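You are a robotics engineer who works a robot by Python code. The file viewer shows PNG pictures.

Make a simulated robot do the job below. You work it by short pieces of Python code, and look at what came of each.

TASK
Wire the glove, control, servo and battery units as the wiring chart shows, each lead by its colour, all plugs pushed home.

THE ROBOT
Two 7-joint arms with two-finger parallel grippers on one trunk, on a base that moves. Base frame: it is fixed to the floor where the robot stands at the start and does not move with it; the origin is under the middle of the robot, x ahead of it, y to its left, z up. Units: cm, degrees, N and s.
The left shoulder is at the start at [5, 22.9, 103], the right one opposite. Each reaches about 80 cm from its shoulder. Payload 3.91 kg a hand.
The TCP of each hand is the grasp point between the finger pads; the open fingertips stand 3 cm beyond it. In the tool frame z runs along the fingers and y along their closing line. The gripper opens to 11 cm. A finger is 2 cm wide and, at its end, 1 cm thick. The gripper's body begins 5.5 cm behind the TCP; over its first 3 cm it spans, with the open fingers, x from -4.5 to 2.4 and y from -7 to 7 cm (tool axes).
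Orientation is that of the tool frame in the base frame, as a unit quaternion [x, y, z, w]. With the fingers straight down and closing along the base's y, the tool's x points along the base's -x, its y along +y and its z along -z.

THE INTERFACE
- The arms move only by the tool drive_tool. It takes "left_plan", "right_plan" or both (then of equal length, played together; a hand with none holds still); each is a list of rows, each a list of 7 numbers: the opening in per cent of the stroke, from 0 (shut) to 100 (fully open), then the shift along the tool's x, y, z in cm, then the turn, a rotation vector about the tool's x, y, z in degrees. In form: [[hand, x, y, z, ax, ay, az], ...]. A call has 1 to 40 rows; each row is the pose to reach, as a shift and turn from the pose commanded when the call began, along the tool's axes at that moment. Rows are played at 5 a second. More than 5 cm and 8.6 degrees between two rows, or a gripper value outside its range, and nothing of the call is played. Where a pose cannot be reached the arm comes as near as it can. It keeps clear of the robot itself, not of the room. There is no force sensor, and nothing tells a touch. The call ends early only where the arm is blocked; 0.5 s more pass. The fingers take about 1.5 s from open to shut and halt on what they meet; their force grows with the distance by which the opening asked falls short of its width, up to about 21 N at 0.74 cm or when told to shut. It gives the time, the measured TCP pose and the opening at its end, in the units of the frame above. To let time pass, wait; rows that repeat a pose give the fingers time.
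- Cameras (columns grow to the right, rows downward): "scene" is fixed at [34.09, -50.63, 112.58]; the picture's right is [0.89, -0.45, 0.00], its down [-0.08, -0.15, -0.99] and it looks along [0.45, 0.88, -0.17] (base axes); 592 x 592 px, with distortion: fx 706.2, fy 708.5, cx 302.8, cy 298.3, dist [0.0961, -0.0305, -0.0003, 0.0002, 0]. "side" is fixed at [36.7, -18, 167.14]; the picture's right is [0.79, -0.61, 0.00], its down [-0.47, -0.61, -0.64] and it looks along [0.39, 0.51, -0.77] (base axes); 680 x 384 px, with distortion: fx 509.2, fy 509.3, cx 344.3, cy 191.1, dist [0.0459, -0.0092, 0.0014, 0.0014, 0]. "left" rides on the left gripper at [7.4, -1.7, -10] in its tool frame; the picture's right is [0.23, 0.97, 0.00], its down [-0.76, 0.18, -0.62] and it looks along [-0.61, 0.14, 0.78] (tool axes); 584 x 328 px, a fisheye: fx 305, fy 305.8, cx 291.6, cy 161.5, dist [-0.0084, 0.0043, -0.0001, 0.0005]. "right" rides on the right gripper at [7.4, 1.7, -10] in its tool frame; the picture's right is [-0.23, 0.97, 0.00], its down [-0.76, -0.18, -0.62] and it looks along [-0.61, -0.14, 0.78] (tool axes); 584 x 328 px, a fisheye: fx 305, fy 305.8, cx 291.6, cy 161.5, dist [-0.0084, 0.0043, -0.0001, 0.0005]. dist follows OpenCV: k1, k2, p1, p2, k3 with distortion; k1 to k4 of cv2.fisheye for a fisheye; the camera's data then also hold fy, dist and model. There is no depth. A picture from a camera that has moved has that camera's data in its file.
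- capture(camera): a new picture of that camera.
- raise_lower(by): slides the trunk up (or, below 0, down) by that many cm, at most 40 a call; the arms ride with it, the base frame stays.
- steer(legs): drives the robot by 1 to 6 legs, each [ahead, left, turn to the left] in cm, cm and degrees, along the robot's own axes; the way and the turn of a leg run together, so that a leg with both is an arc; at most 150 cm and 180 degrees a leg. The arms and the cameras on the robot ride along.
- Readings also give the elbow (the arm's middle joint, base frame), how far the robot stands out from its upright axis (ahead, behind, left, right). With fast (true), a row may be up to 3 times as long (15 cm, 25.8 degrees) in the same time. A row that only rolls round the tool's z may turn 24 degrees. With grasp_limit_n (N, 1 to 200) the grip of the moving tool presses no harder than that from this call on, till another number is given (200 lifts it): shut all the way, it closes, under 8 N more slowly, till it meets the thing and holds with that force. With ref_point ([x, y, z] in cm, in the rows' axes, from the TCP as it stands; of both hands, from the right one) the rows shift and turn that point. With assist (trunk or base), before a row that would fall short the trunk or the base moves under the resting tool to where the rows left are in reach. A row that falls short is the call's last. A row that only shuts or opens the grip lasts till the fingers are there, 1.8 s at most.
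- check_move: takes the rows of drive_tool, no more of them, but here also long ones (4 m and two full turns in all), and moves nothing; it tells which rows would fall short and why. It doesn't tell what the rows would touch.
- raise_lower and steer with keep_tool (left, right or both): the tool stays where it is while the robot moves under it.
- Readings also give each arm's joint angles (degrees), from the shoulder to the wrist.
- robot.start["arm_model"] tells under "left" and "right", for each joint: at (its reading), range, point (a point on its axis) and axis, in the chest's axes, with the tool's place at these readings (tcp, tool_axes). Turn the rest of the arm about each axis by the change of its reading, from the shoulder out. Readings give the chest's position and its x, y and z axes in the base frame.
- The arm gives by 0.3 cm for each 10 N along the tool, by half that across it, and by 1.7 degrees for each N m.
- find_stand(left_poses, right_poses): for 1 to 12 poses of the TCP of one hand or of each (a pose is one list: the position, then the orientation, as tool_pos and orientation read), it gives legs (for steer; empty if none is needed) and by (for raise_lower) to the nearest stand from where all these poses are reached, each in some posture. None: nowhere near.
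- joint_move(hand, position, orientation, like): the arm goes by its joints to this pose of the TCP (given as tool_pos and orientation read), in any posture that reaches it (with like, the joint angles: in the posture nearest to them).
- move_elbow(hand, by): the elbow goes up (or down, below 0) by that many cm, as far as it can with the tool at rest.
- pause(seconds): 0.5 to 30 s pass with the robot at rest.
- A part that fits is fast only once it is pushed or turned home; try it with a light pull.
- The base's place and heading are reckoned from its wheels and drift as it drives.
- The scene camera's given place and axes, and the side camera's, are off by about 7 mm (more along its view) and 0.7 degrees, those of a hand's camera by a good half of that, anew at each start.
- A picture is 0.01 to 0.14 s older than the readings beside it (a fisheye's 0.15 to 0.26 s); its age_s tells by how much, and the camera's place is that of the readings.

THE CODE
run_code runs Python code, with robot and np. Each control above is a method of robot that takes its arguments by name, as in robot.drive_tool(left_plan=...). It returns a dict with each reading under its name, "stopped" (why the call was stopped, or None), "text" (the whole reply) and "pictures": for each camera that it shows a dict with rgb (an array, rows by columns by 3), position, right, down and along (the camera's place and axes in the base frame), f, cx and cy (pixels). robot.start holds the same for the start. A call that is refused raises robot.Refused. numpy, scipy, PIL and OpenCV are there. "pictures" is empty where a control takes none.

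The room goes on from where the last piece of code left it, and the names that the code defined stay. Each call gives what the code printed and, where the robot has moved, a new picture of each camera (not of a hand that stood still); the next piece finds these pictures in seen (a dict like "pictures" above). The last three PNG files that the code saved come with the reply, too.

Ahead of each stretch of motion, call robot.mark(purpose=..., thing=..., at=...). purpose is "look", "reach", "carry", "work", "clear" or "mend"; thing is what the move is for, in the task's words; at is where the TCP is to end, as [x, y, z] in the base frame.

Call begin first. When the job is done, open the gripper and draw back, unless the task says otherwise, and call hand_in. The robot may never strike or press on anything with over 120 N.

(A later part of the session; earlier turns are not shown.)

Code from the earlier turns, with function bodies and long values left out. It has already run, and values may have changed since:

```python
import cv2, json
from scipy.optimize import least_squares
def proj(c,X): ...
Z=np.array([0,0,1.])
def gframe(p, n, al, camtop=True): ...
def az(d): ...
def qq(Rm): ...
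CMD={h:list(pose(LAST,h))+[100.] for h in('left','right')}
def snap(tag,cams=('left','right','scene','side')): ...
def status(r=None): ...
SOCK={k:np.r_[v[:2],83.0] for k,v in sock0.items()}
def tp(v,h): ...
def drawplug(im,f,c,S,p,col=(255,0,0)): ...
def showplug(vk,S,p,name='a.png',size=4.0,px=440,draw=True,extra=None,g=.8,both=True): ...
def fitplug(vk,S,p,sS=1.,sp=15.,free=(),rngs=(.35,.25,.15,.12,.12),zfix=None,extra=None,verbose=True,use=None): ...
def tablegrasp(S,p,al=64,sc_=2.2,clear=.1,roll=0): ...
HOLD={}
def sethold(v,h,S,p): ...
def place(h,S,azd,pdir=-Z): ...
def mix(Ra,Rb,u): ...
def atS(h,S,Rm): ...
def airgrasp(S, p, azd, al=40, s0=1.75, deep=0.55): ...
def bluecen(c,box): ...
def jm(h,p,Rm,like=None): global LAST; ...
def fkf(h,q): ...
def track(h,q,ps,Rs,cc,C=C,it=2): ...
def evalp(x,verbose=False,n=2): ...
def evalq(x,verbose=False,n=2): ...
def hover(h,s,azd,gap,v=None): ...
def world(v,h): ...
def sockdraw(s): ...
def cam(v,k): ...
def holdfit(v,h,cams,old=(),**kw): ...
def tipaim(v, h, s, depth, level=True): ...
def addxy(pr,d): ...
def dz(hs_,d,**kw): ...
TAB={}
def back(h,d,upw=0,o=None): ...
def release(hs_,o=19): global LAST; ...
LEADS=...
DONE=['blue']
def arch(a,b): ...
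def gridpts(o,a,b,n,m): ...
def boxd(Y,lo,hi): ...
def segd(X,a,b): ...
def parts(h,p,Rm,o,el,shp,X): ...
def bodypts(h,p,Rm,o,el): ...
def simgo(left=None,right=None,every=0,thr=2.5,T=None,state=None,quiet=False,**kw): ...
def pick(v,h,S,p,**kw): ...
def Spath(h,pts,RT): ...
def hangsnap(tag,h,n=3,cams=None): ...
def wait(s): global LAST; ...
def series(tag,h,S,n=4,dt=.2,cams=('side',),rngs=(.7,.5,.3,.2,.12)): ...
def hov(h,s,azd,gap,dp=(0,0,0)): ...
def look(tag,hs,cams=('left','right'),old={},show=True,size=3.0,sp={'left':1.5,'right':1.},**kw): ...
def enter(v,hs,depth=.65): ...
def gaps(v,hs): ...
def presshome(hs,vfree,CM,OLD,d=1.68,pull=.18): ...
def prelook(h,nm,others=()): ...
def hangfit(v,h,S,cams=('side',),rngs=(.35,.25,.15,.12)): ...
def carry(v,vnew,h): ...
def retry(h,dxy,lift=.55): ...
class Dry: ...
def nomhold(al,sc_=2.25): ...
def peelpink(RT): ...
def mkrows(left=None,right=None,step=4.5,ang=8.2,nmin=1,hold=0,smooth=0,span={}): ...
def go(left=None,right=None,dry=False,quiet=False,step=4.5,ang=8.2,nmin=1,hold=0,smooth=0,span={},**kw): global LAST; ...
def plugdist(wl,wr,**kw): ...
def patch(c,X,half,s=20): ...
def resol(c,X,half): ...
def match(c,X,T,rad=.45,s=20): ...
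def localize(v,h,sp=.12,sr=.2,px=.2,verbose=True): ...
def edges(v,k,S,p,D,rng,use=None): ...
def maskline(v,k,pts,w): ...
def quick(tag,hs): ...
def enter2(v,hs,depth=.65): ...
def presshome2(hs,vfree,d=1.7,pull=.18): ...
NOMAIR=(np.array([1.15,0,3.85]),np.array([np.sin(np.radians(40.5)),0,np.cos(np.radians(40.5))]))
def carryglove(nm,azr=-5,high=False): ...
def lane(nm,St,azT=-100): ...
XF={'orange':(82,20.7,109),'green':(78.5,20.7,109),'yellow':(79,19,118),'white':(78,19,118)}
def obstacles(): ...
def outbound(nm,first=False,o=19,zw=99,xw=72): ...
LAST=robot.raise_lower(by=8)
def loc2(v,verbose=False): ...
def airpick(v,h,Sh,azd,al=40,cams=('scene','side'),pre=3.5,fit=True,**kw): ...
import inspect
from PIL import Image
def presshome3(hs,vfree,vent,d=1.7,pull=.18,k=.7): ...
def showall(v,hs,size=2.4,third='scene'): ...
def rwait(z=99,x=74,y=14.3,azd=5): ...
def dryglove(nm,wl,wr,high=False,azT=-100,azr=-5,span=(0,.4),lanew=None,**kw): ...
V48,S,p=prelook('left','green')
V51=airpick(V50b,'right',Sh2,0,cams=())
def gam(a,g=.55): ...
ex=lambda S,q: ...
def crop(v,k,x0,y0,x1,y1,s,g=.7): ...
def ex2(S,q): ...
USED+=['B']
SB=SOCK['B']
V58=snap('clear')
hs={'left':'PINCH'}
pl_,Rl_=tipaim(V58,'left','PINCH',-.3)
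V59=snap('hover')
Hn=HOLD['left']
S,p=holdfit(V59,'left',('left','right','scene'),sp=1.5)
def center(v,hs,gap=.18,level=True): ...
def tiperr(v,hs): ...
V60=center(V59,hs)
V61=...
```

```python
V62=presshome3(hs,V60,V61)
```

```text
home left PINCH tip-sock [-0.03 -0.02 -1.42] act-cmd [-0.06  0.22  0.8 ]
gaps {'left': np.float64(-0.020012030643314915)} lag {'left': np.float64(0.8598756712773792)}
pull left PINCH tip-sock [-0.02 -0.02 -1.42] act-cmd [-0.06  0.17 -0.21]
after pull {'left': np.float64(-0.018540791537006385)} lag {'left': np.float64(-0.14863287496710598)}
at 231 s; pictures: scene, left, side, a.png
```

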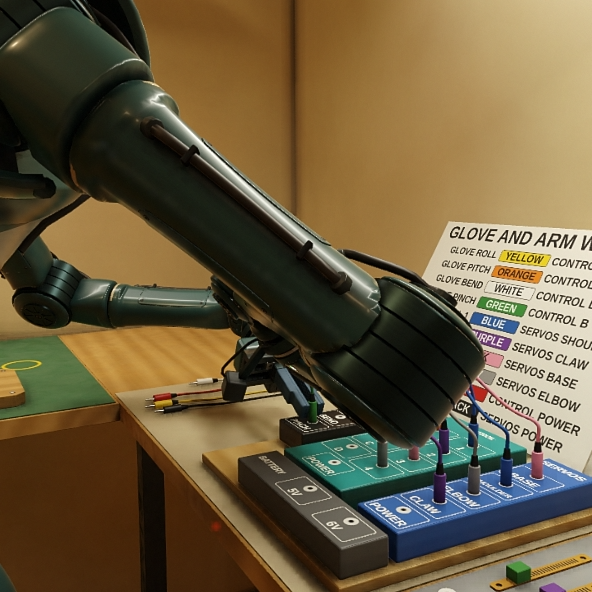

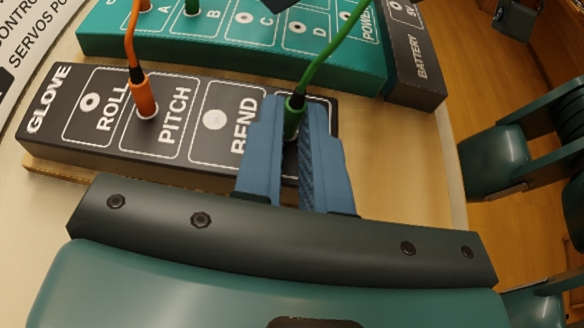

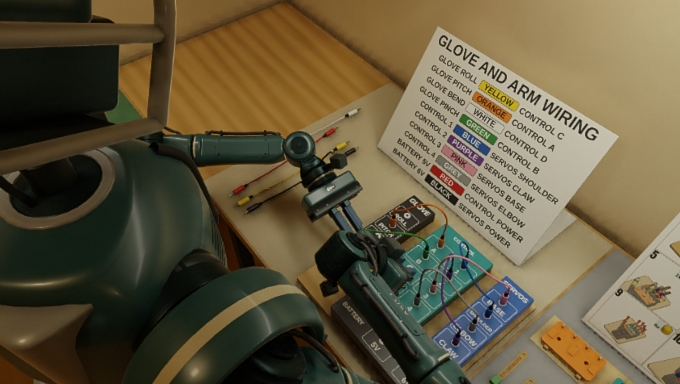

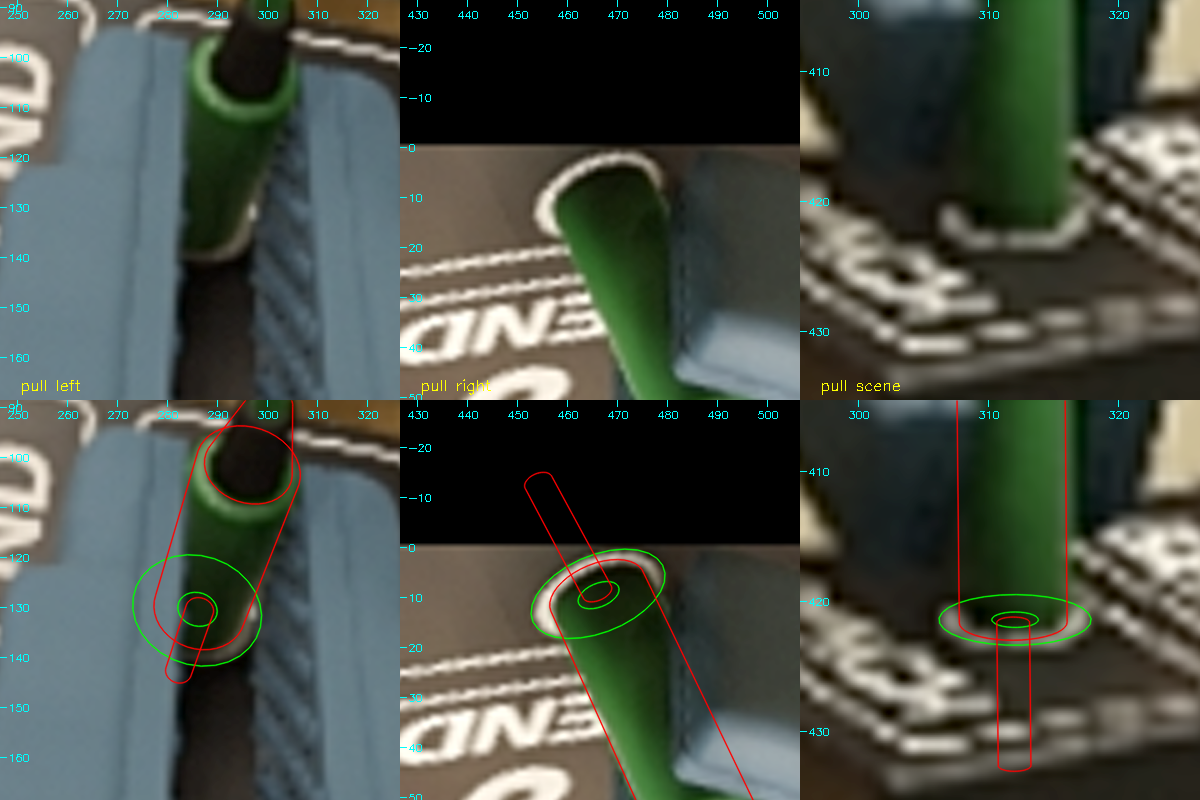

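```python
USED+=['PINCH'];DONE.append('green')
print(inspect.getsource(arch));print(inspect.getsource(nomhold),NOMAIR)
def showarch(v,names,k='side',box=(325,170,545,330),s=6,fn='c.png',A=None):
    x0,y0,x1,y1=box;im=cv2.resize(gam(v[k]['rgb'][y0:y1,x0:x1]),None,fx=s,fy=s,interpolation=cv2.INTER_CUBIC);c=cam(v,k)
    for n in names:
        for u in proj(c,A[n] if A else arch(*LEADS[n])):cv2.circle(im,(int((u[0]-x0+.5)*s),int((u[1]-y0+.5)*s)),2,(255,0,0),-1)
    Image.fromarray(im).save(fn)
showarch(V62,DONE)
showarch(V62,['green','orange'],'left',(0,0,584,328),2,'b.png')
showarch(V62,['green','orange'],'right',(0,0,584,328),2,'a.png')
```

```text
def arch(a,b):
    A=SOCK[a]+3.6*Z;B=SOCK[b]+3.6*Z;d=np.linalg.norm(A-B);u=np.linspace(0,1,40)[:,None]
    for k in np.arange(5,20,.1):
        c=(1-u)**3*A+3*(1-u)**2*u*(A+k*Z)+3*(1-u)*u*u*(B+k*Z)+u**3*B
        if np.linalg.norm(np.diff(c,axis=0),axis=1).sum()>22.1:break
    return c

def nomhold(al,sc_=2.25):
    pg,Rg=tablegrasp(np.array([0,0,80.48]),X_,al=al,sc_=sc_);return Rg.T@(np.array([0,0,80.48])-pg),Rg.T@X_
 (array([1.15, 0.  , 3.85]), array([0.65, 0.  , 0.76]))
at 231 s; pictures: c.png, b.png, a.png
```

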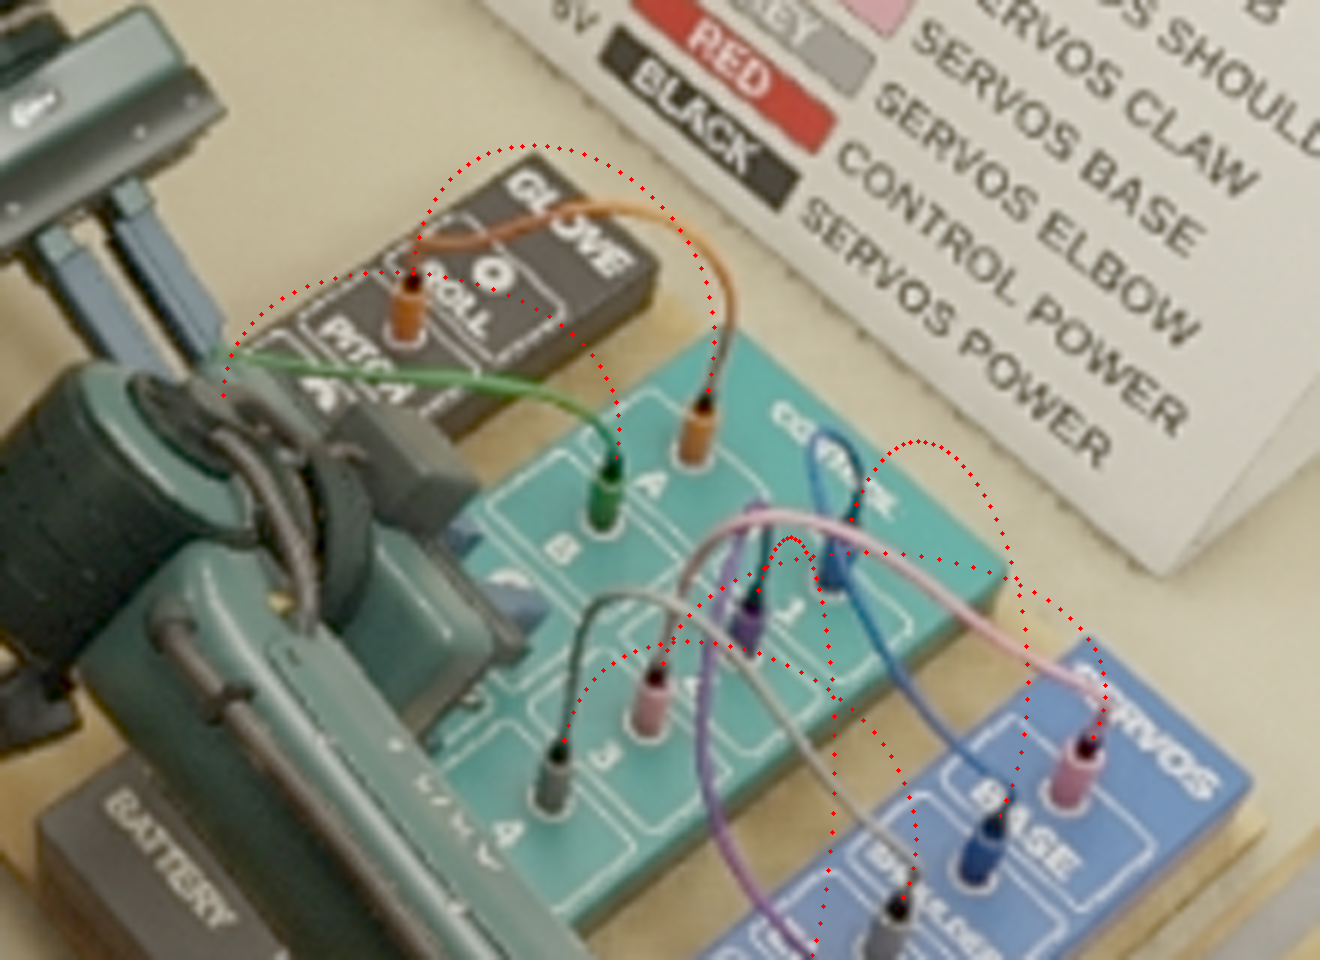

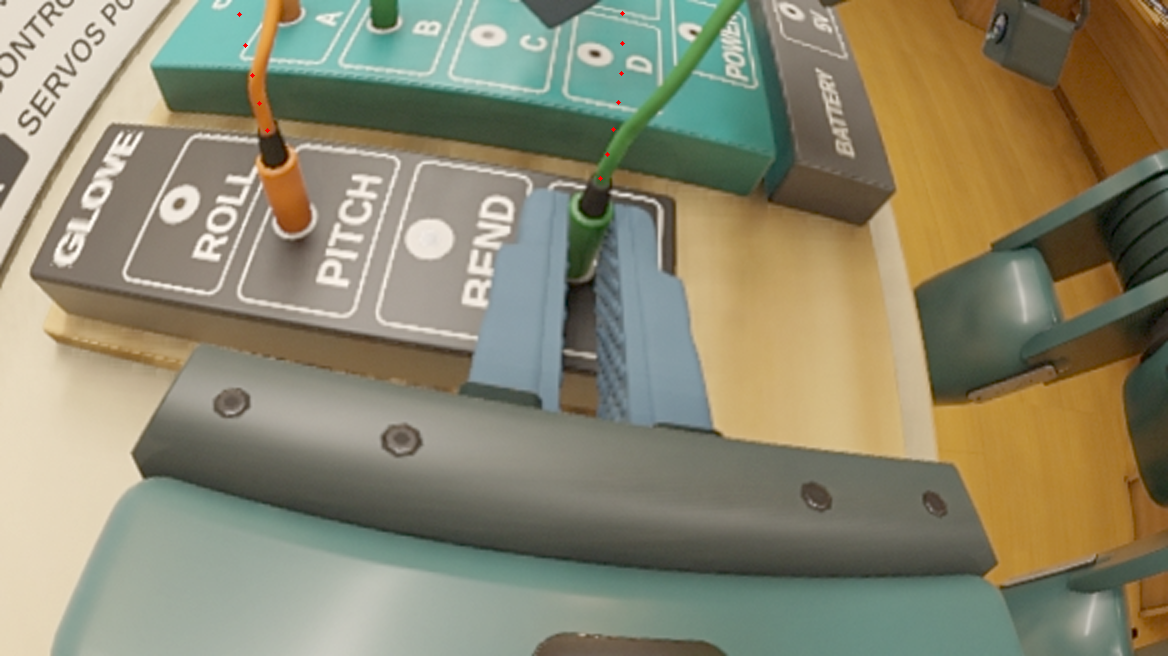

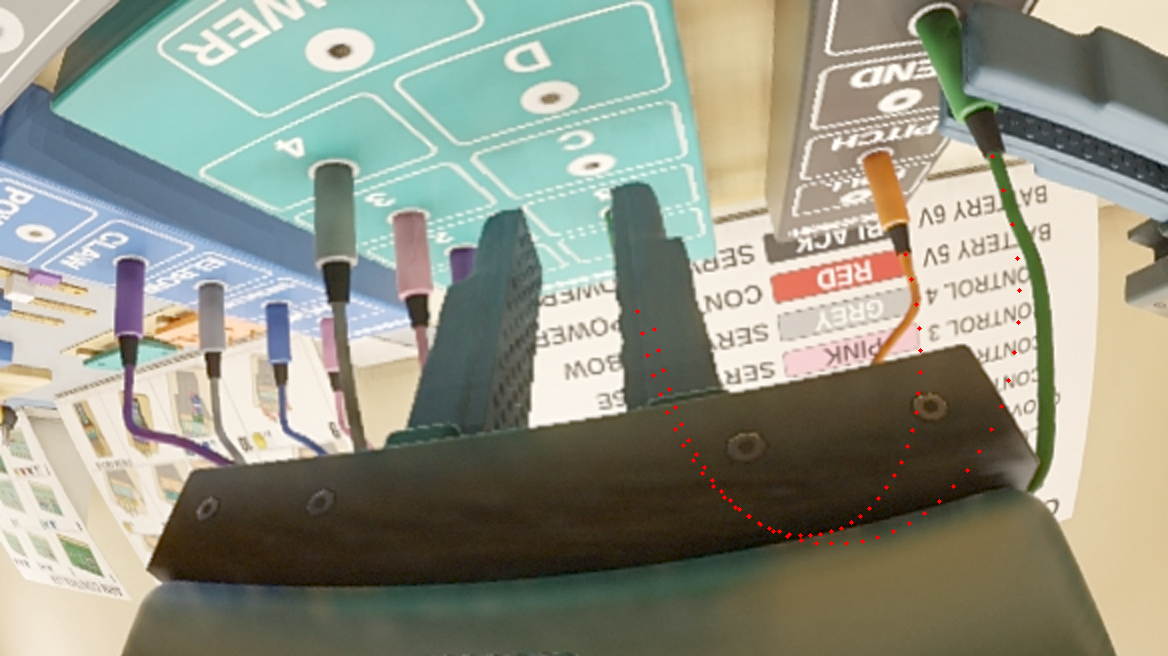

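```python
from scipy.interpolate import CubicSpline
def fitcable(a,b,obs,L=22.2,init=None,n=6):
    A0=arch(a,b) if init is None else init;s0=np.r_[0,np.cumsum(np.linalg.norm(np.diff(A0,axis=0),axis=1))];s0/=s0[-1]
    k=np.linspace(0,1,n+2);P0=np.array([np.interp(k,s0,A0[:,i]) for i in range(3)]).T;u=np.linspace(0,1,160)
    def cur(x):
        P=P0.copy();P[1:-1]+=x.reshape(-1,3);return CubicSpline(k,P,bc_type=((1,L*Z),(1,-L*Z)))
    def res(x):
        f=cur(x);X=f(u);o=[(np.linalg.norm(f(u[::8],1),axis=1)-L)/2.,f(u[::8],2).ravel()/150]
        for c,pts in obs:
            U=proj(c,X);pts=np.array(pts,float);a_=U[:-1][None];d_=np.diff(U,axis=0)[None];tt=np.clip(np.sum((pts[:,None]-a_)*d_,2)/np.sum(d_*d_,2),0,1)
            o.append(np.linalg.norm(a_+tt[...,None]*d_-pts[:,None],axis=2).min(1)/(1. if c['model']=='fisheye' else .4))
        return np.concatenate(o)
    s=least_squares(res,np.zeros(3*n),max_nfev=60);X=cur(s.x)(np.linspace(0,1,40));print('cost %.1f'%s.cost,'len %.1f'%np.linalg.norm(np.diff(X,axis=0),axis=1).sum());print(X[::4].round(1).tolist());return X
sp_=lambda pts,box=(325,170),s=6:[(box[0]+x/s-.5,box[1]+y/s-.5) for x,y in pts]
G=fitcable('B','PINCH',[(cam(V62,'left'),[(305,80),(316,63),(335,42),(352,20),(367,0)]),(cam(V62,'right'),[(499,78),(508,105),(518,130),(522,170),(523,210),(520,240)]),
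  (cam(V62,'side'),sp_([(220,352),(280,362),(340,372),(400,376),(460,377),(520,385),(570,403),(605,435)]))])
showarch(V62,['green'],A={'green':G})
t,Rm=tp(V62,'right');print({k:round(float(d.min()),1) for k,d in parts('right',t,Rm,19,np.array(LAST['right_elbow']),np.array([40,0,121.]),G).items()})
```

```text
cost 35.5 len 23.3
[[80.8, 14.5, 87.6], [80.1, 15.2, 89.6], [78.6, 16.1, 91.3], [76.8, 16.9, 92.6], [74.8, 17.5, 93.8], [72.7, 18.5, 94.7], [71.2, 20.1, 94.9], [70.8, 21.8, 93.8], [71.4, 23.0, 91.6], [72.3, 23.6, 89.2]]
{'finger': 3.0, 'palm': 0.1, 'cam': 9.1, 'wrist': 5.1, 'forearm': 9.7, 'elbow': 30.0}
at 231 s; pictures: c.png
```

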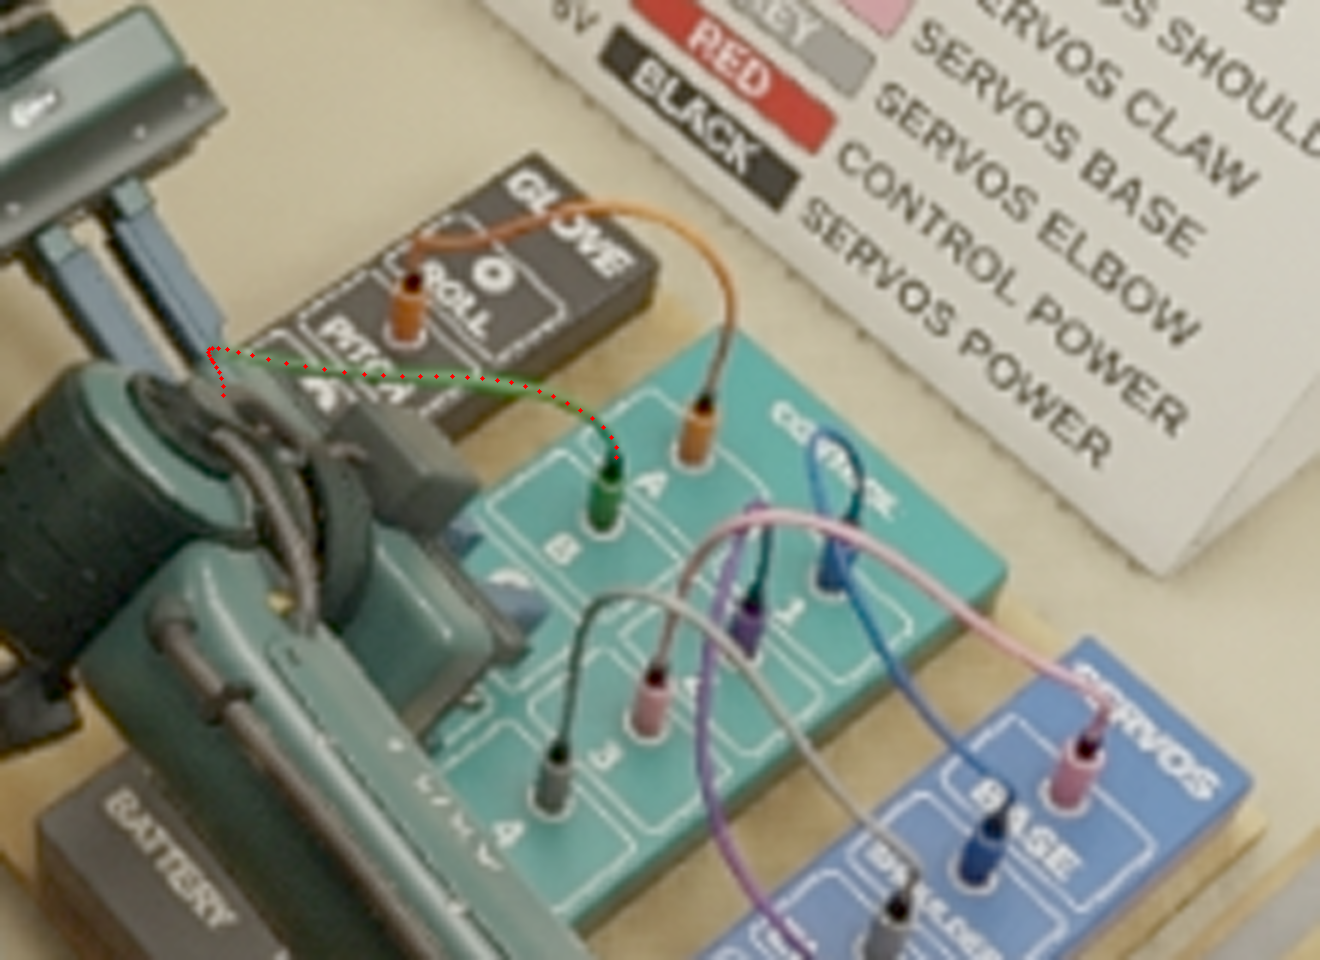

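```python
Y=(G-t)@Rm;print(Y[18:30].round(1))
wl=[back('left',2.3,.3,19),(np.array([73.5,32,92.]),None,17)]
wr=[(np.array([70.6,13.2,88.3]),gframe(-Z,az(4),41,False),19)]
with Dry() as d:
    CMD['left'][2]=19;d.go(wl,wr,step=2.2)
```

```text
[[-3.9  3.9 -4. ]
 [-3.6  4.1 -4.6]
 [-3.3  4.4 -5. ]
 [-3.   4.7 -5.5]
 [-2.8  5.  -5.8]
 [-2.5  5.4 -6.1]
 [-2.2  5.9 -6.2]
 [-1.9  6.3 -6.3]
 [-1.7  6.8 -6.2]
 [-1.4  7.2 -6. ]
 [-1.1  7.6 -5.7]
 [-0.9  7.9 -5.3]]
left 5 rows; margins [97. 48. 95. 52. 59. 52. 64.] maxerr 0.00 end [ 34.  33. -47.  92. 105. -63. 108.] [ 47.  64. 100.] 
     near: {'finger/units': (0.7, 0.0), 'finger/green': (0.5, 0.0)}
right 5 rows; margins [105.  62.  66.  12. 158.  21.  84.] maxerr 0.00 end [ 39.  45. -81. 132.   4. -89.  86.] [ 57. -18. 103.] 
     near: {'finger/units': (1.4, 4.5), 'finger/grey': (2.4, 4.5)}
     hand-hand (6.1, 0.0)
at 231 s; pictures: none, as the robot has not moved
```

```python
robot.mark(purpose='clear',thing='green lead',at=[73.5,32,92])
release(['left']);go(wl,wr,step=2.2,hold=1)
V63=snap('clear');loc2(V63,True)
showarch(V63,['green'],A={'green':G})
showarch(V63,['green'],'left',(0,0,584,328),2,'b.png',A={'green':G})
showarch(V63,['green'],'right',(0,0,584,328),2,'a.png',A={'green':G})
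```

```text
left tcp [73.44 32.35 92.05] err [-0.06  0.35  0.05] rot [-0.06  0.11 -0.05] open 1.93 q [ 34  34 -47  92 106 -64 108] elb [ 47.  64. 100.]
right tcp [70.47 13.15 88.17] err [-0.13 -0.05 -0.13] rot [0.28 0.11 0.15] open 2.04 q [ 38  45 -80 132   4 -89  86] elb [ 57. -18. 103.]
t 233.2 chest [31.49, 22.7, 120.89] stopped None
left loc n 5 + 27 d [-0.08  0.05 -0.13 -0.12  0.05 -0.04] med 0.03 act-cmd [-0.13  0.42 -0.12] [-0.17  0.12 -0.11]
right loc n 5 + 15 d [ 0.01 -0.05  0.04  0.07 -0.01  0.08] med 0.03 act-cmd [-0.15 -0.07 -0.02] [0.35 0.09 0.21]
at 233 s; pictures: scene, right, left, side, c.png, b.png, a.png
```

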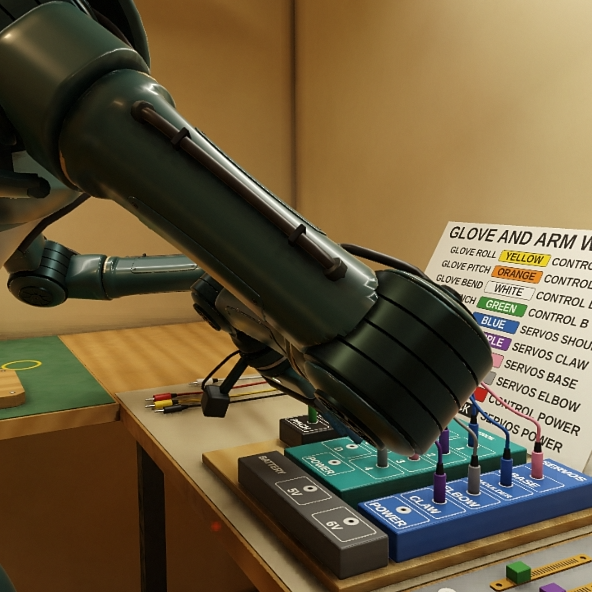

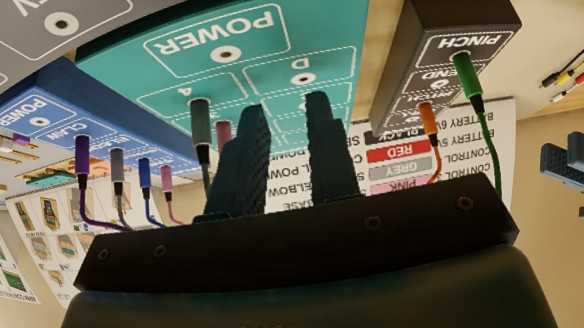

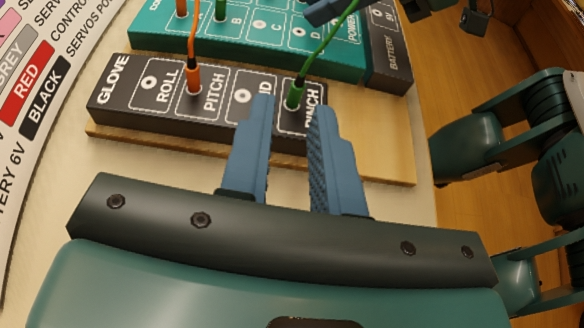

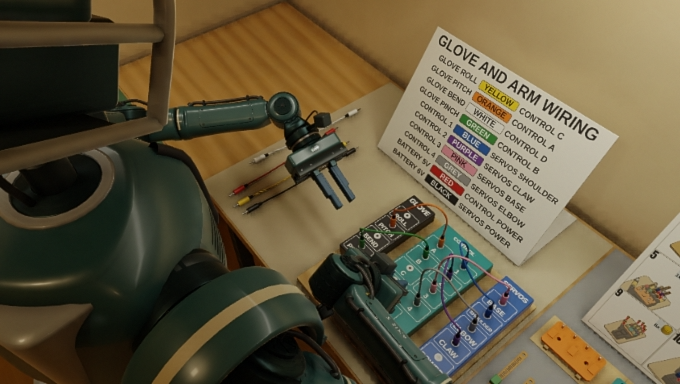

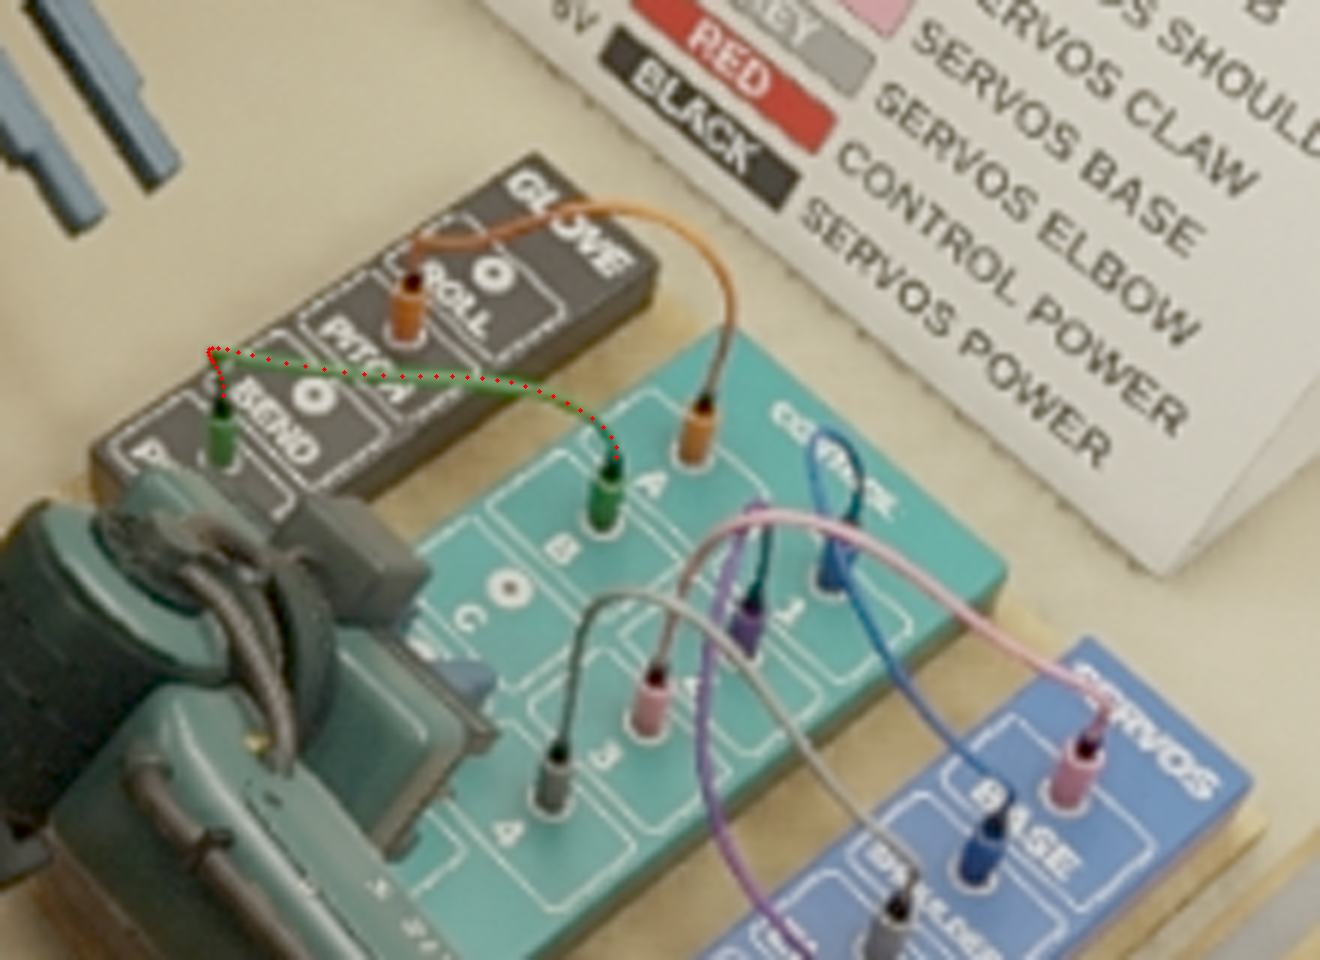

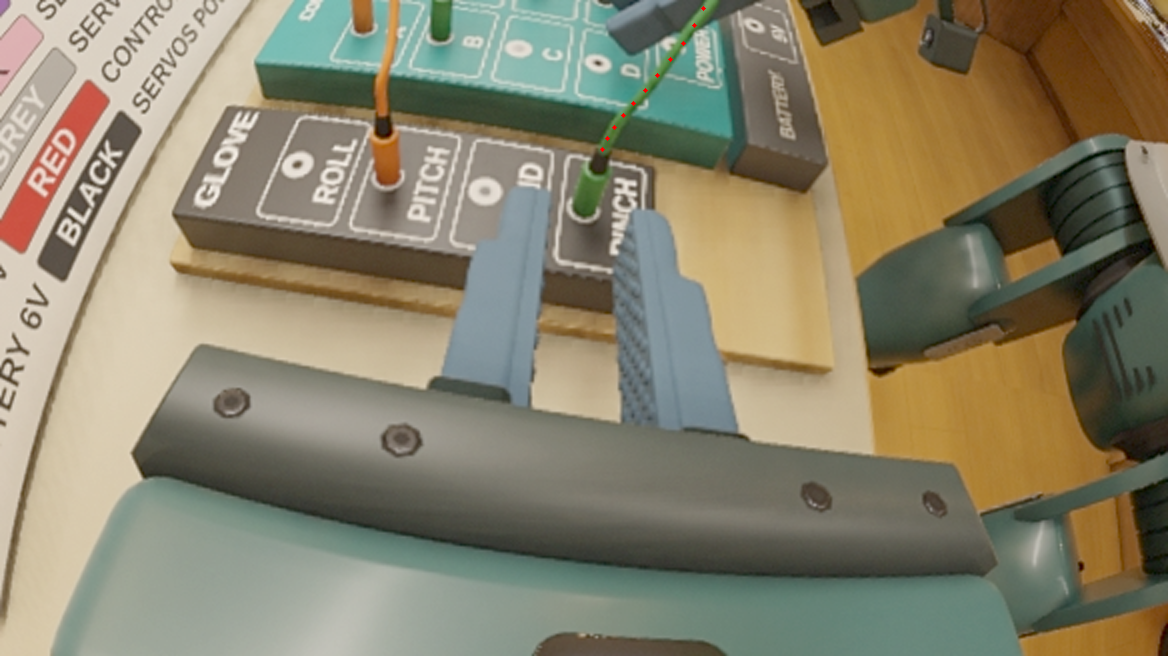

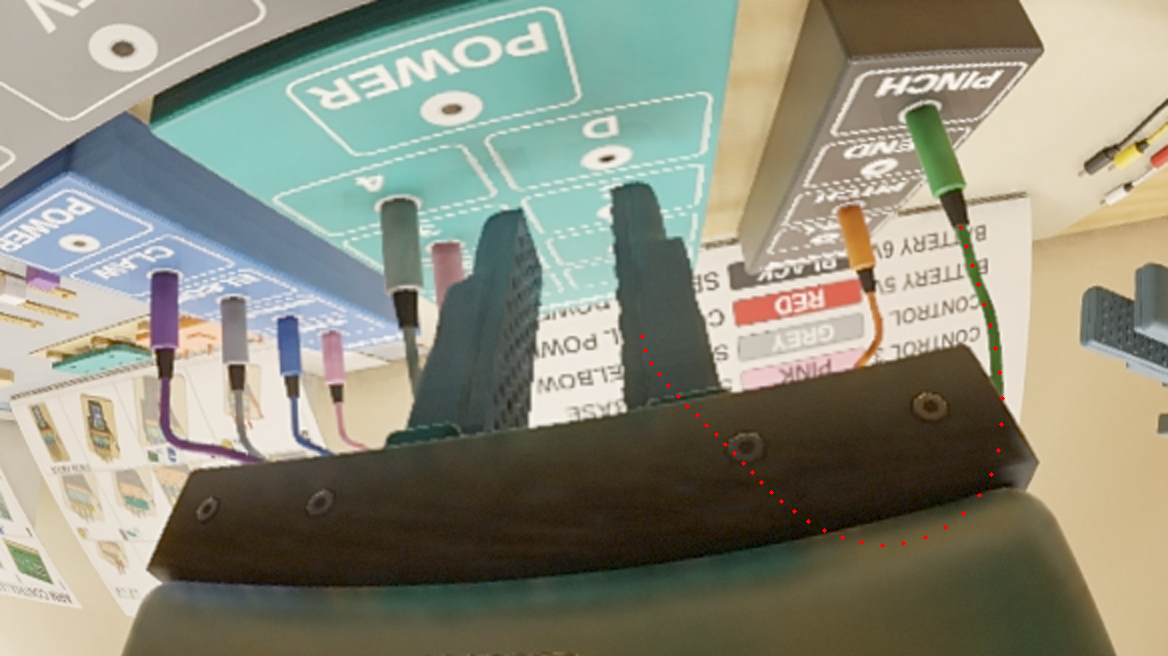

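```python
def grid(v,k,box,s,fn,g=.7):
    x0,y0,x1,y1=box;im=cv2.resize(gam(v[k]['rgb'][y0:y1,x0:x1],g),None,fx=s,fy=s,interpolation=cv2.INTER_CUBIC)
    for x in range(-(-x0//20)*20,x1,20):
        cv2.putText(im,str(x),(int((x-x0+.5)*s)-12,12),0,.4,(0,0,255),1)
        for y in range(-(-y0//20)*20,y1,20):cv2.circle(im,(int((x-x0+.5)*s),int((y-y0+.5)*s)),1,(0,0,255),-1)
    for y in range(-(-y0//20)*20,y1,20):cv2.putText(im,str(y),(0,int((y-y0+.5)*s)+4),0,.4,(0,0,255),1)
    Image.fromarray(im).save(fn)
grid(V48,'right',(40,0,420,180),3.4,'a.png');grid(V51,'right',(0,0,400,240),3.2,'b.png')
```

```text
at 233 s; pictures: a.png, b.png
```

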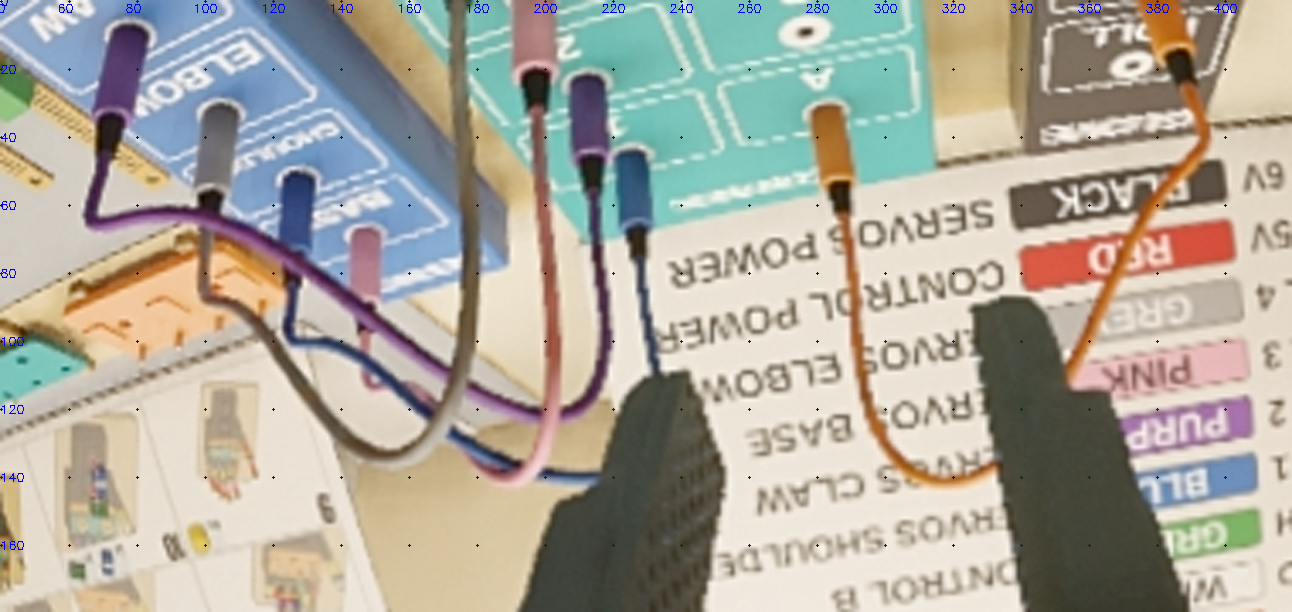

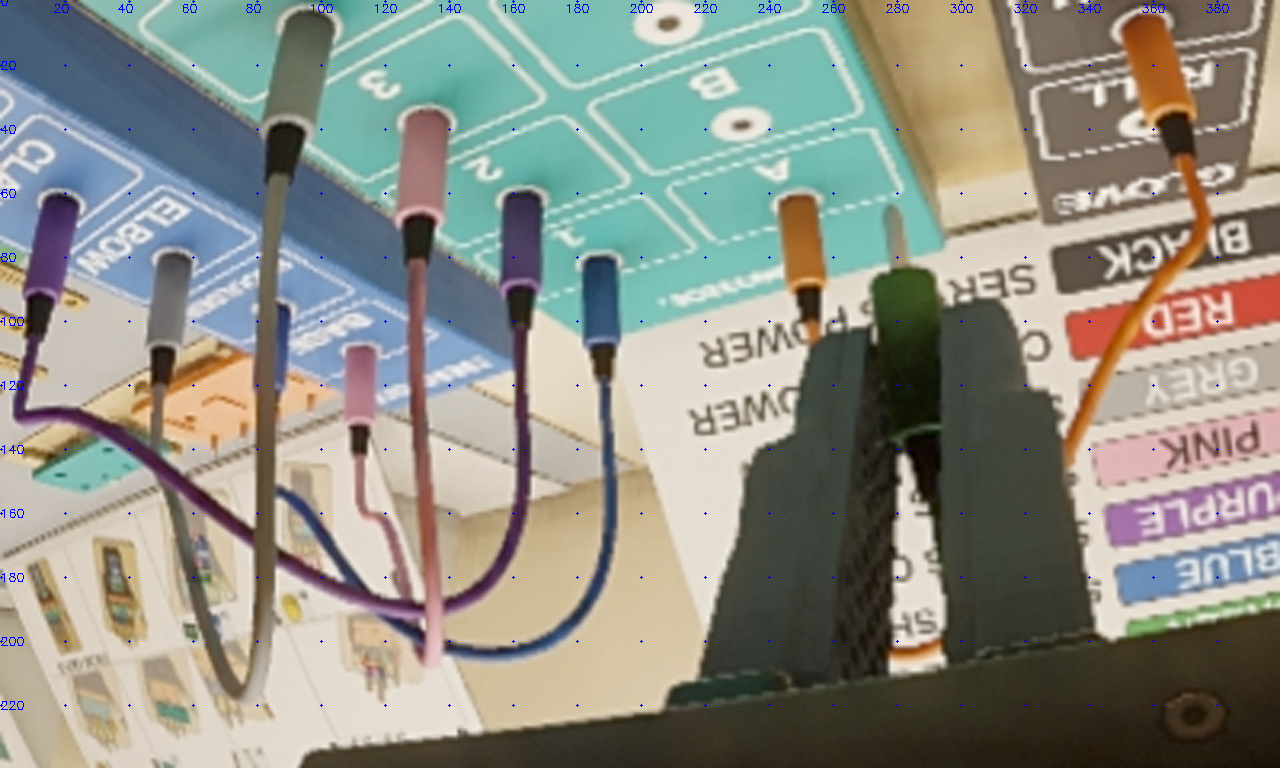

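```python
f48=lambda P:sp_(P,(40,0),3.4);f51=lambda P:sp_(P,(0,0),3.2)
c48=cam(V48,'right');c51=cam(V51,'right');cS=cam(V63,'side')
AR={}
AR['orange']=fitcable(*LEADS['orange'],[(c48,f48([(848,260),(858,350),(872,420),(905,465),(950,483),(995,468),(1075,370),(1130,245),(1180,170),(1204,135)])),(c51,f51([(1200,200),(1180,265),(1130,330),(1075,440),(915,655)])),
   (cS,sp_([(415,245),(460,245),(520,228),(600,207),(670,220),(715,260),(730,310),(718,370)]))],n=8)
AR['grey']=fitcable(*LEADS['grey'],[(c48,f48([(455,20),(466,150),(470,280),(455,395),(425,445),(390,462),(340,435),(290,370),(240,312),(206,292)])),(c51,f51([(275,220),(265,400),(266,600),(255,680),(238,698),(205,645),(178,540),(160,440)])),
   (cS,sp_([(570,700),(580,630),(620,595),(680,610),(760,685),(830,770),(890,840),(915,870)]))],n=8)
AR['pink']=fitcable(*LEADS['pink'],[(c48,f48([(540,150),(552,300),(548,420),(530,470),(505,486),(470,460),(415,392),(372,382)])),(c51,f51([(416,300),(425,480),(435,620),(428,662),(405,590),(385,525),(363,510)])),
   (cS,sp_([(668,630),(690,565),(730,527),(780,517),(850,538),(930,590),(1020,655),(1100,700)]))],n=8)
AR['purple']=fitcable(*LEADS['purple'],[(c48,f48([(597,230),(604,340),(585,400),(545,418),(470,395),(350,310),(240,235),(160,215),(92,218)])),(c51,f51([(522,400),(515,520),(485,580),(440,607),(370,598),(270,545),(150,465),(80,420),(20,410)])),
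   (cS,sp_([(765,560),(758,505),(730,560),(708,660),(705,780),(740,880),(800,950)]))],n=8)
AR['blue']=fitcable(*LEADS['blue'],[(c48,f48([(645,300),(655,370),(590,478),(520,468),(450,430),(380,372),(320,342),(292,335)])),(c51,f51([(607,420),(608,540),(580,615),(530,652),(470,655),(400,630),(340,565),(290,495)])),
   (cS,sp_([(860,490),(845,445),(820,432),(815,480),(850,580),(900,680),(960,750),(1005,795)]))],n=8)
AR['green']=fitcable('B','PINCH',[(cam(V62,'left'),[(305,80),(316,63),(335,42),(352,20),(367,0)]),(cam(V62,'right'),[(499,78),(508,105),(518,130),(522,170),(523,210),(520,240)]),(cam(V63,'right'),[(483,120),(492,150),(498,180)]),(cam(V63,'left'),[(308,62),(325,42),(352,8)]),
  (cam(V62,'side'),sp_([(220,352),(280,362),(340,372),(400,376),(460,377),(520,385),(570,403),(605,435)])),(cam(V62,'left'),[])][:-1],n=8,init=G)
showarch(V63,list(AR),A=AR)
_arch0=arch
def arch(a,b):
    for n,l in LEADS.items():
        if tuple(l)==(a,b) and n in AR:return AR[n]
    return _arch0(a,b)
```

```text
cost 9.3 len 22.3
[[84.8, 14.6, 87.6], [84.9, 14.4, 89.8], [84.6, 14.4, 92.1], [84.0, 14.6, 94.3], [83.2, 15.9, 95.9], [82.3, 17.8, 95.7], [81.5, 19.4, 94.2], [80.8, 20.6, 92.4], [80.2, 22.2, 90.8], [80.3, 23.6, 89.2]]
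cost 58.3 len 23.2
[[73.0, 8.4, 87.6], [73.0, 8.6, 90.0], [73.0, 8.7, 92.4], [73.4, 8.4, 94.9], [74.2, 6.7, 96.0], [75.0, 4.8, 95.0], [75.1, 2.9, 93.2], [76.6, 1.9, 92.1], [77.7, 1.1, 91.1], [77.1, -0.4, 89.2]]
cost 10.2 len 22.2
[[77.0, 8.5, 87.6], [77.1, 8.7, 89.8], [77.2, 8.7, 92.1], [77.9, 8.2, 94.3], [79.2, 6.8, 95.2], [80.6, 5.3, 94.4], [81.8, 4.1, 92.8], [82.9, 2.9, 91.2], [84.1, 1.2, 90.3], [85.1, -0.3, 89.2]]
cost 25.5 len 22.3
[[81.0, 8.6, 87.6], [80.0, 9.1, 89.5], [79.9, 9.2, 91.7], [79.6, 8.2, 93.7], [78.0, 6.9, 94.0], [75.9, 6.2, 93.3], [74.3, 5.1, 92.3], [73.2, 3.4, 90.9], [72.7, 1.3, 90.2], [72.9, -0.6, 89.3]]
cost 27.9 len 22.3
[[85.0, 8.6, 87.6], [84.6, 8.7, 90.0], [83.5, 9.4, 92.1], [82.9, 8.6, 94.0], [81.1, 7.8, 95.0], [79.8, 6.4, 94.6], [79.8, 4.5, 93.2], [79.9, 3.0, 91.5], [80.2, 1.2, 90.2], [80.9, -0.4, 89.1]]
cost 18.7 len 22.8
[[80.8, 14.5, 87.6], [80.1, 15.2, 89.6], [78.6, 16.2, 91.2], [76.8, 17.2, 92.3], [74.7, 18.1, 93.2], [72.8, 19.0, 94.2], [71.0, 20.6, 94.5], [70.7, 22.1, 93.3], [71.5, 23.0, 91.3], [72.3, 23.6, 89.3]]
at 233 s; pictures: c.png
```

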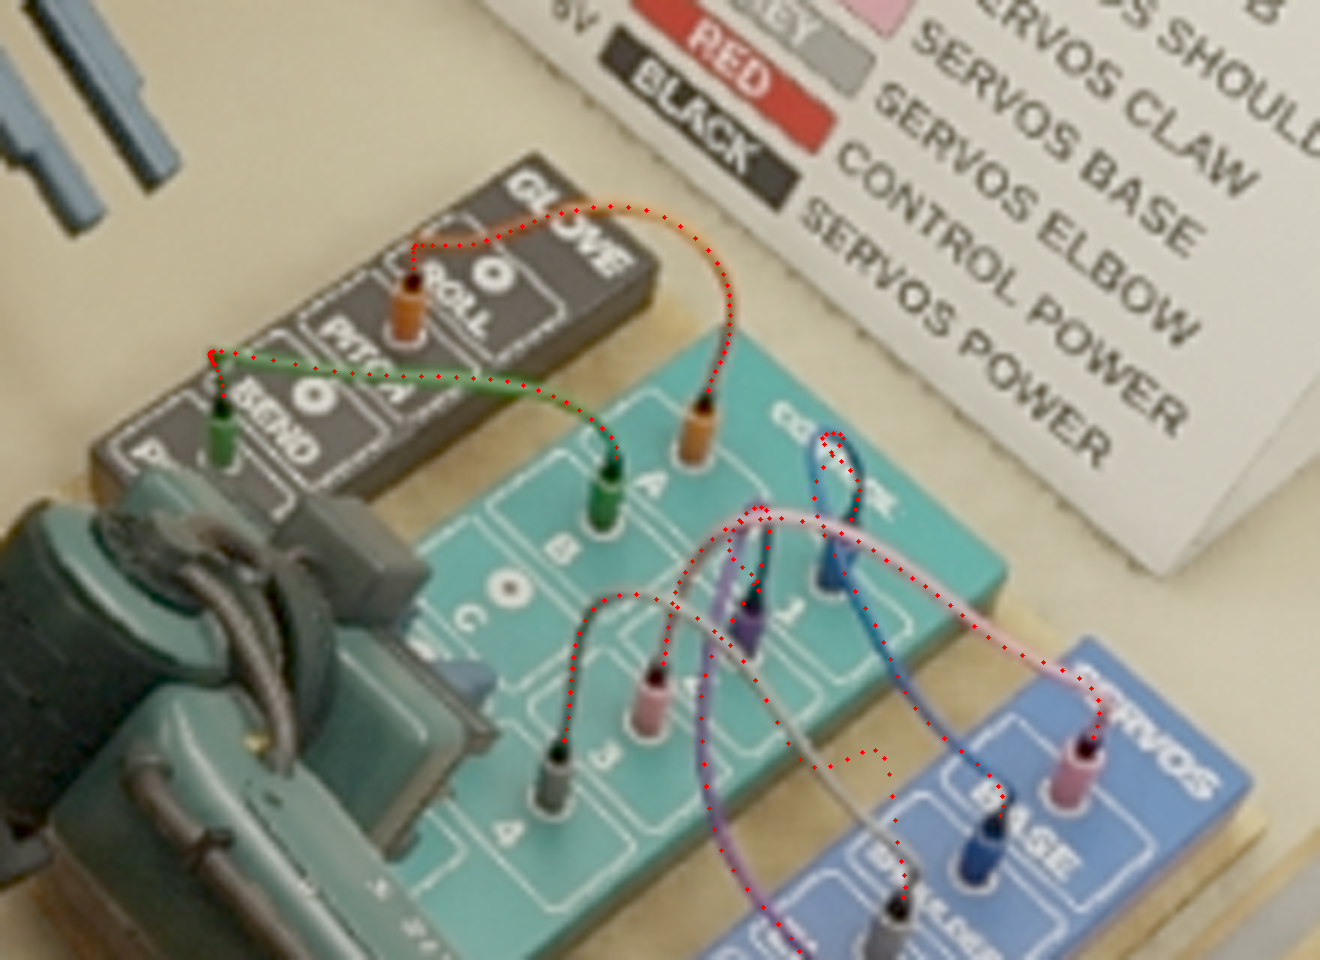

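```python
def lane(nm,St,azT=-100,via=(77,32)):
    S=TAB[nm][0];y=S[1];x=S[0];pT,RT=place('left',St,azT);hi=St[2]>112
    return Spath('left',[((x-1,y,85),.0),((x-6,y,93.5),.15),((x-15,y+.5,98.5),.5),((x-18.5,y+1.5,101.5),.7),((x-18,y+.5,107),.82)]+([((via[0],via[1],St[2]-.5),.96)] if hi else [])+[(St,1)],RT)
XF['yellow']=(79.7,17.2,116.5)
pg,Rg=tablegrasp(*TAB['yellow'],al=64,sc_=2.25);RL0=CMD['left'][1];y=pg[1]
wl=[(np.array([74,41,96.]),mix(RL0,Rg,.1),17),(np.array([pg[0]-7,y,96.]),mix(RL0,Rg,.6),15.5),(pg+np.array([-1,0,2.6]),Rg,15.5)]
wr=[(np.array([70.8,13.2,95.]),gframe(-Z,az(0),41,False),19),(np.array([71.6,14,100.]),gframe(-Z,az(-4),40,False),36)]
def carryhigh(nm,azr=-6,backx=2.):
    a,b=LEADS[nm];pl,Rl=hov('left',b,-90,.4);pr,Rr=hov('right',a,azr,.4)
    return [(pl+np.array([-.35*(pl[0]-79),.5,18]),Rl,0),(pl+np.array([0,.8,9]),Rl,0),(pl+2.5*Z,Rl,0),(pl,Rl,0)],[(pr+np.array([-backx*.8,-.2,7]),Rr,0),(pr+np.array([-backx,-.2,3.5]),Rr,0),(pr+np.array([-.3,0,.8]),Rr,0),(pr,Rr,0)]
def dryhigh(nm,wl,wr,azr=-6,lk={},span=(0,.6),**kw):
    with Dry() as d:
        print('-- out');d.go(wl,wr,step=4.2,span={'right':span})
        pg,Rg=tablegrasp(*TAB[nm],al=64,sc_=2.25);d.go([(pg,Rg,0)],step=1.5)
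        HOLD['left']=nomhold(64)
        print('-- lift');d.go(lane(nm,XF[nm],**lk),smooth=4.35,step=4.2)
        Sh=np.array(XF[nm])+np.array([-1.6,-2.8,-18.1]);pa,Ra=airgrasp(Sh,-Z,-4)
        print('-- air');d.go(right=[(pa-3*az(-4)+.1*Z,Ra,36),(pa,Ra,27)],step=2.2);HOLD['right']=NOMAIR;CMD['right'][2]=0
        print('-- carry');a,b=carryhigh(nm,azr,**kw);plugdist(a,b,step=3.2);d.go(a,b,step=3.2)
dryhigh('yellow',wl,wr)
```

```text
-- out
left 22 rows; margins [100.  56.  79.  51.  55.  26.  64.] maxerr 0.00 end [ 53.  38. -68.  85.  45. -65.  43.] [ 52.  66. 106.] 
     near: {}
right 22 rows; margins [104.  59.  67.   5. 142.   1.  86.] maxerr 0.00 end [  50.   36.  -67.  139.   22. -114.   86.] [ 62. -13. 105.] 
     near: {'finger/units': (1.4, 0.0), 'finger/grey': (2.3, 3.5)}
     hand-hand (10.9, 0.0)
left 2 rows; margins [117.  58.  78.  59. 119.  50. 129.] maxerr 0.00 end [ 52.  35. -69.  79.  44. -62.  41.] [ 52.  65. 105.] 
     near: {'finger/table': (0.4, 2.0)}
     hand-hand (26.9, 0.0)
-- lift
left 30 rows; margins [94. 34. 78. 46. 40. 13. 41.] maxerr 0.00 end [ 76.  11. -53.  74. 115. -75. 131.] [ 63.  54. 115.] 
     near: {'finger/table': (0.4, 0.0)}
     hand-hand (11.1, 29.5)
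-- air
right 4 rows; margins [116.  58.  80.   5. 137.  -0.  86.] maxerr 0.00 end [  54.   36.  -63.  130.   27. -110.   80.] [ 63. -13. 106.] 
     near: {}
     hand-hand (6.0, 4.0)
-- carry
plug distance [18.4, 18.1, 17.6, 17.3, 17.2, 17.0, 16.5, 16.2, 15.9, 15.4, 14.2, 12.9, 12.4, 12.3]
left 13 rows; margins [94. 34. 91. 49. 49. 40. 41.] maxerr 0.00 end [ 50.  12. -55.  51. 110. -66.  93.] [ 57.  54. 102.] 
     near: {'finger/orange': (2.0, 13.0), 'finger/units': (2.3, 13.0)}
right 13 rows; margins [108.  59.  72.  11. 137.   5.  84.] maxerr 0.00 end [ 42.  37. -75. 123.   9. -96.  88.] [ 59. -14. 102.] 
     near: {'finger/green': (1.5, 11.5), 'palm/green': (-0.9, 13.0), 'palm/grey': (1.0, 13.0)}
     hand-hand (6.0, 0.0)
at 233 s; pictures: none, as the robot has not moved
```

```python
def dryhigh(nm,wl,wr,azr=-6,aza=3,lk={},span=(0,.6),**kw):
    with Dry() as d:
        print('-- out');d.go(wl,wr,step=4.2,span={'right':span})
        pg,Rg=tablegrasp(*TAB[nm],al=64,sc_=2.25);d.go([(pg,Rg,0)],step=1.5)
        HOLD['left']=nomhold(64)
        print('-- lift');d.go(lane(nm,XF[nm],**lk),smooth=4.35,step=4.2)
        Sh=np.array(XF[nm])+np.array([-1.6,-2.8,-18.1]);pa,Ra=airgrasp(Sh,-Z,aza)
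        print('-- air');d.go(right=[(pa-2.6*az(aza)+.1*Z,Ra,36),(pa,Ra,27)],step=2.2);HOLD['right']=NOMAIR;CMD['right'][2]=0
        print('-- carry');a,b=carryhigh(nm,azr,**kw);plugdist(a,b,step=3.2);d.go(a,b,step=3.2)
wr=[(np.array([70.9,13.2,95.]),gframe(-Z,az(4),40,False),19),(np.array([71.8,14,100.5]),gframe(-Z,az(4),38,False),36)]
dryhigh('yellow',wl,wr)
```

```text
-- out
left 22 rows; margins [100.  56.  79.  51.  55.  26.  64.] maxerr 0.00 end [ 53.  38. -68.  85.  45. -65.  43.] [ 52.  66. 106.] 
     near: {}
right 22 rows; margins [104.  64.  67.   4. 135.   8.  86.] maxerr 0.00 end [  52.   41.  -66.  140.   29. -107.   80.] [ 62. -15. 106.] 
     near: {'finger/units': (1.4, 0.0), 'finger/grey': (2.3, 4.0)}
     hand-hand (10.9, 0.0)
left 2 rows; margins [117.  58.  78.  59. 119.  50. 129.] maxerr 0.00 end [ 52.  35. -69.  79.  44. -62.  41.] [ 52.  65. 105.] 
     near: {'finger/table': (0.4, 2.0)}
     hand-hand (27.2, 0.0)
-- lift
left 30 rows; margins [94. 34. 78. 46. 40. 13. 41.] maxerr 0.00 end [ 76.  11. -53.  74. 115. -75. 131.] [ 63.  54. 115.] 
     near: {'finger/table': (0.4, 0.0)}
     hand-hand (10.7, 29.0)
-- air
right 3 rows; margins [115.  63.  81.   4. 134.   8.  92.] maxerr 0.00 end [  55.   40.  -64.  132.   30. -103.   76.] [ 63. -15. 108.] 
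     near: {}
     hand-hand (6.4, 3.0)
-- carry
plug distance [18.4, 18.1, 17.6, 17.3, 17.2, 16.9, 16.5, 16.2, 15.9, 15.4, 14.2, 12.9, 12.4, 12.3]
left 13 rows; margins [94. 34. 91. 49. 49. 40. 41.] maxerr 0.00 end [ 50.  12. -55.  51. 110. -66.  93.] [ 57.  54. 102.] 
     near: {'finger/orange': (2.0, 13.0), 'finger/units': (2.3, 13.0)}
right 13 rows; margins [109.  60.  70.  11. 134.   8.  83.] maxerr 0.00 end [ 43.  37. -77. 123.  10. -96.  89.] [ 60. -14. 103.] 
     near: {'finger/green': (1.5, 11.5), 'palm/green': (-0.9, 13.0), 'palm/grey': (1.0, 13.0)}
     hand-hand (6.4, 0.0)
at 233 s; pictures: none, as the robot has not moved
```

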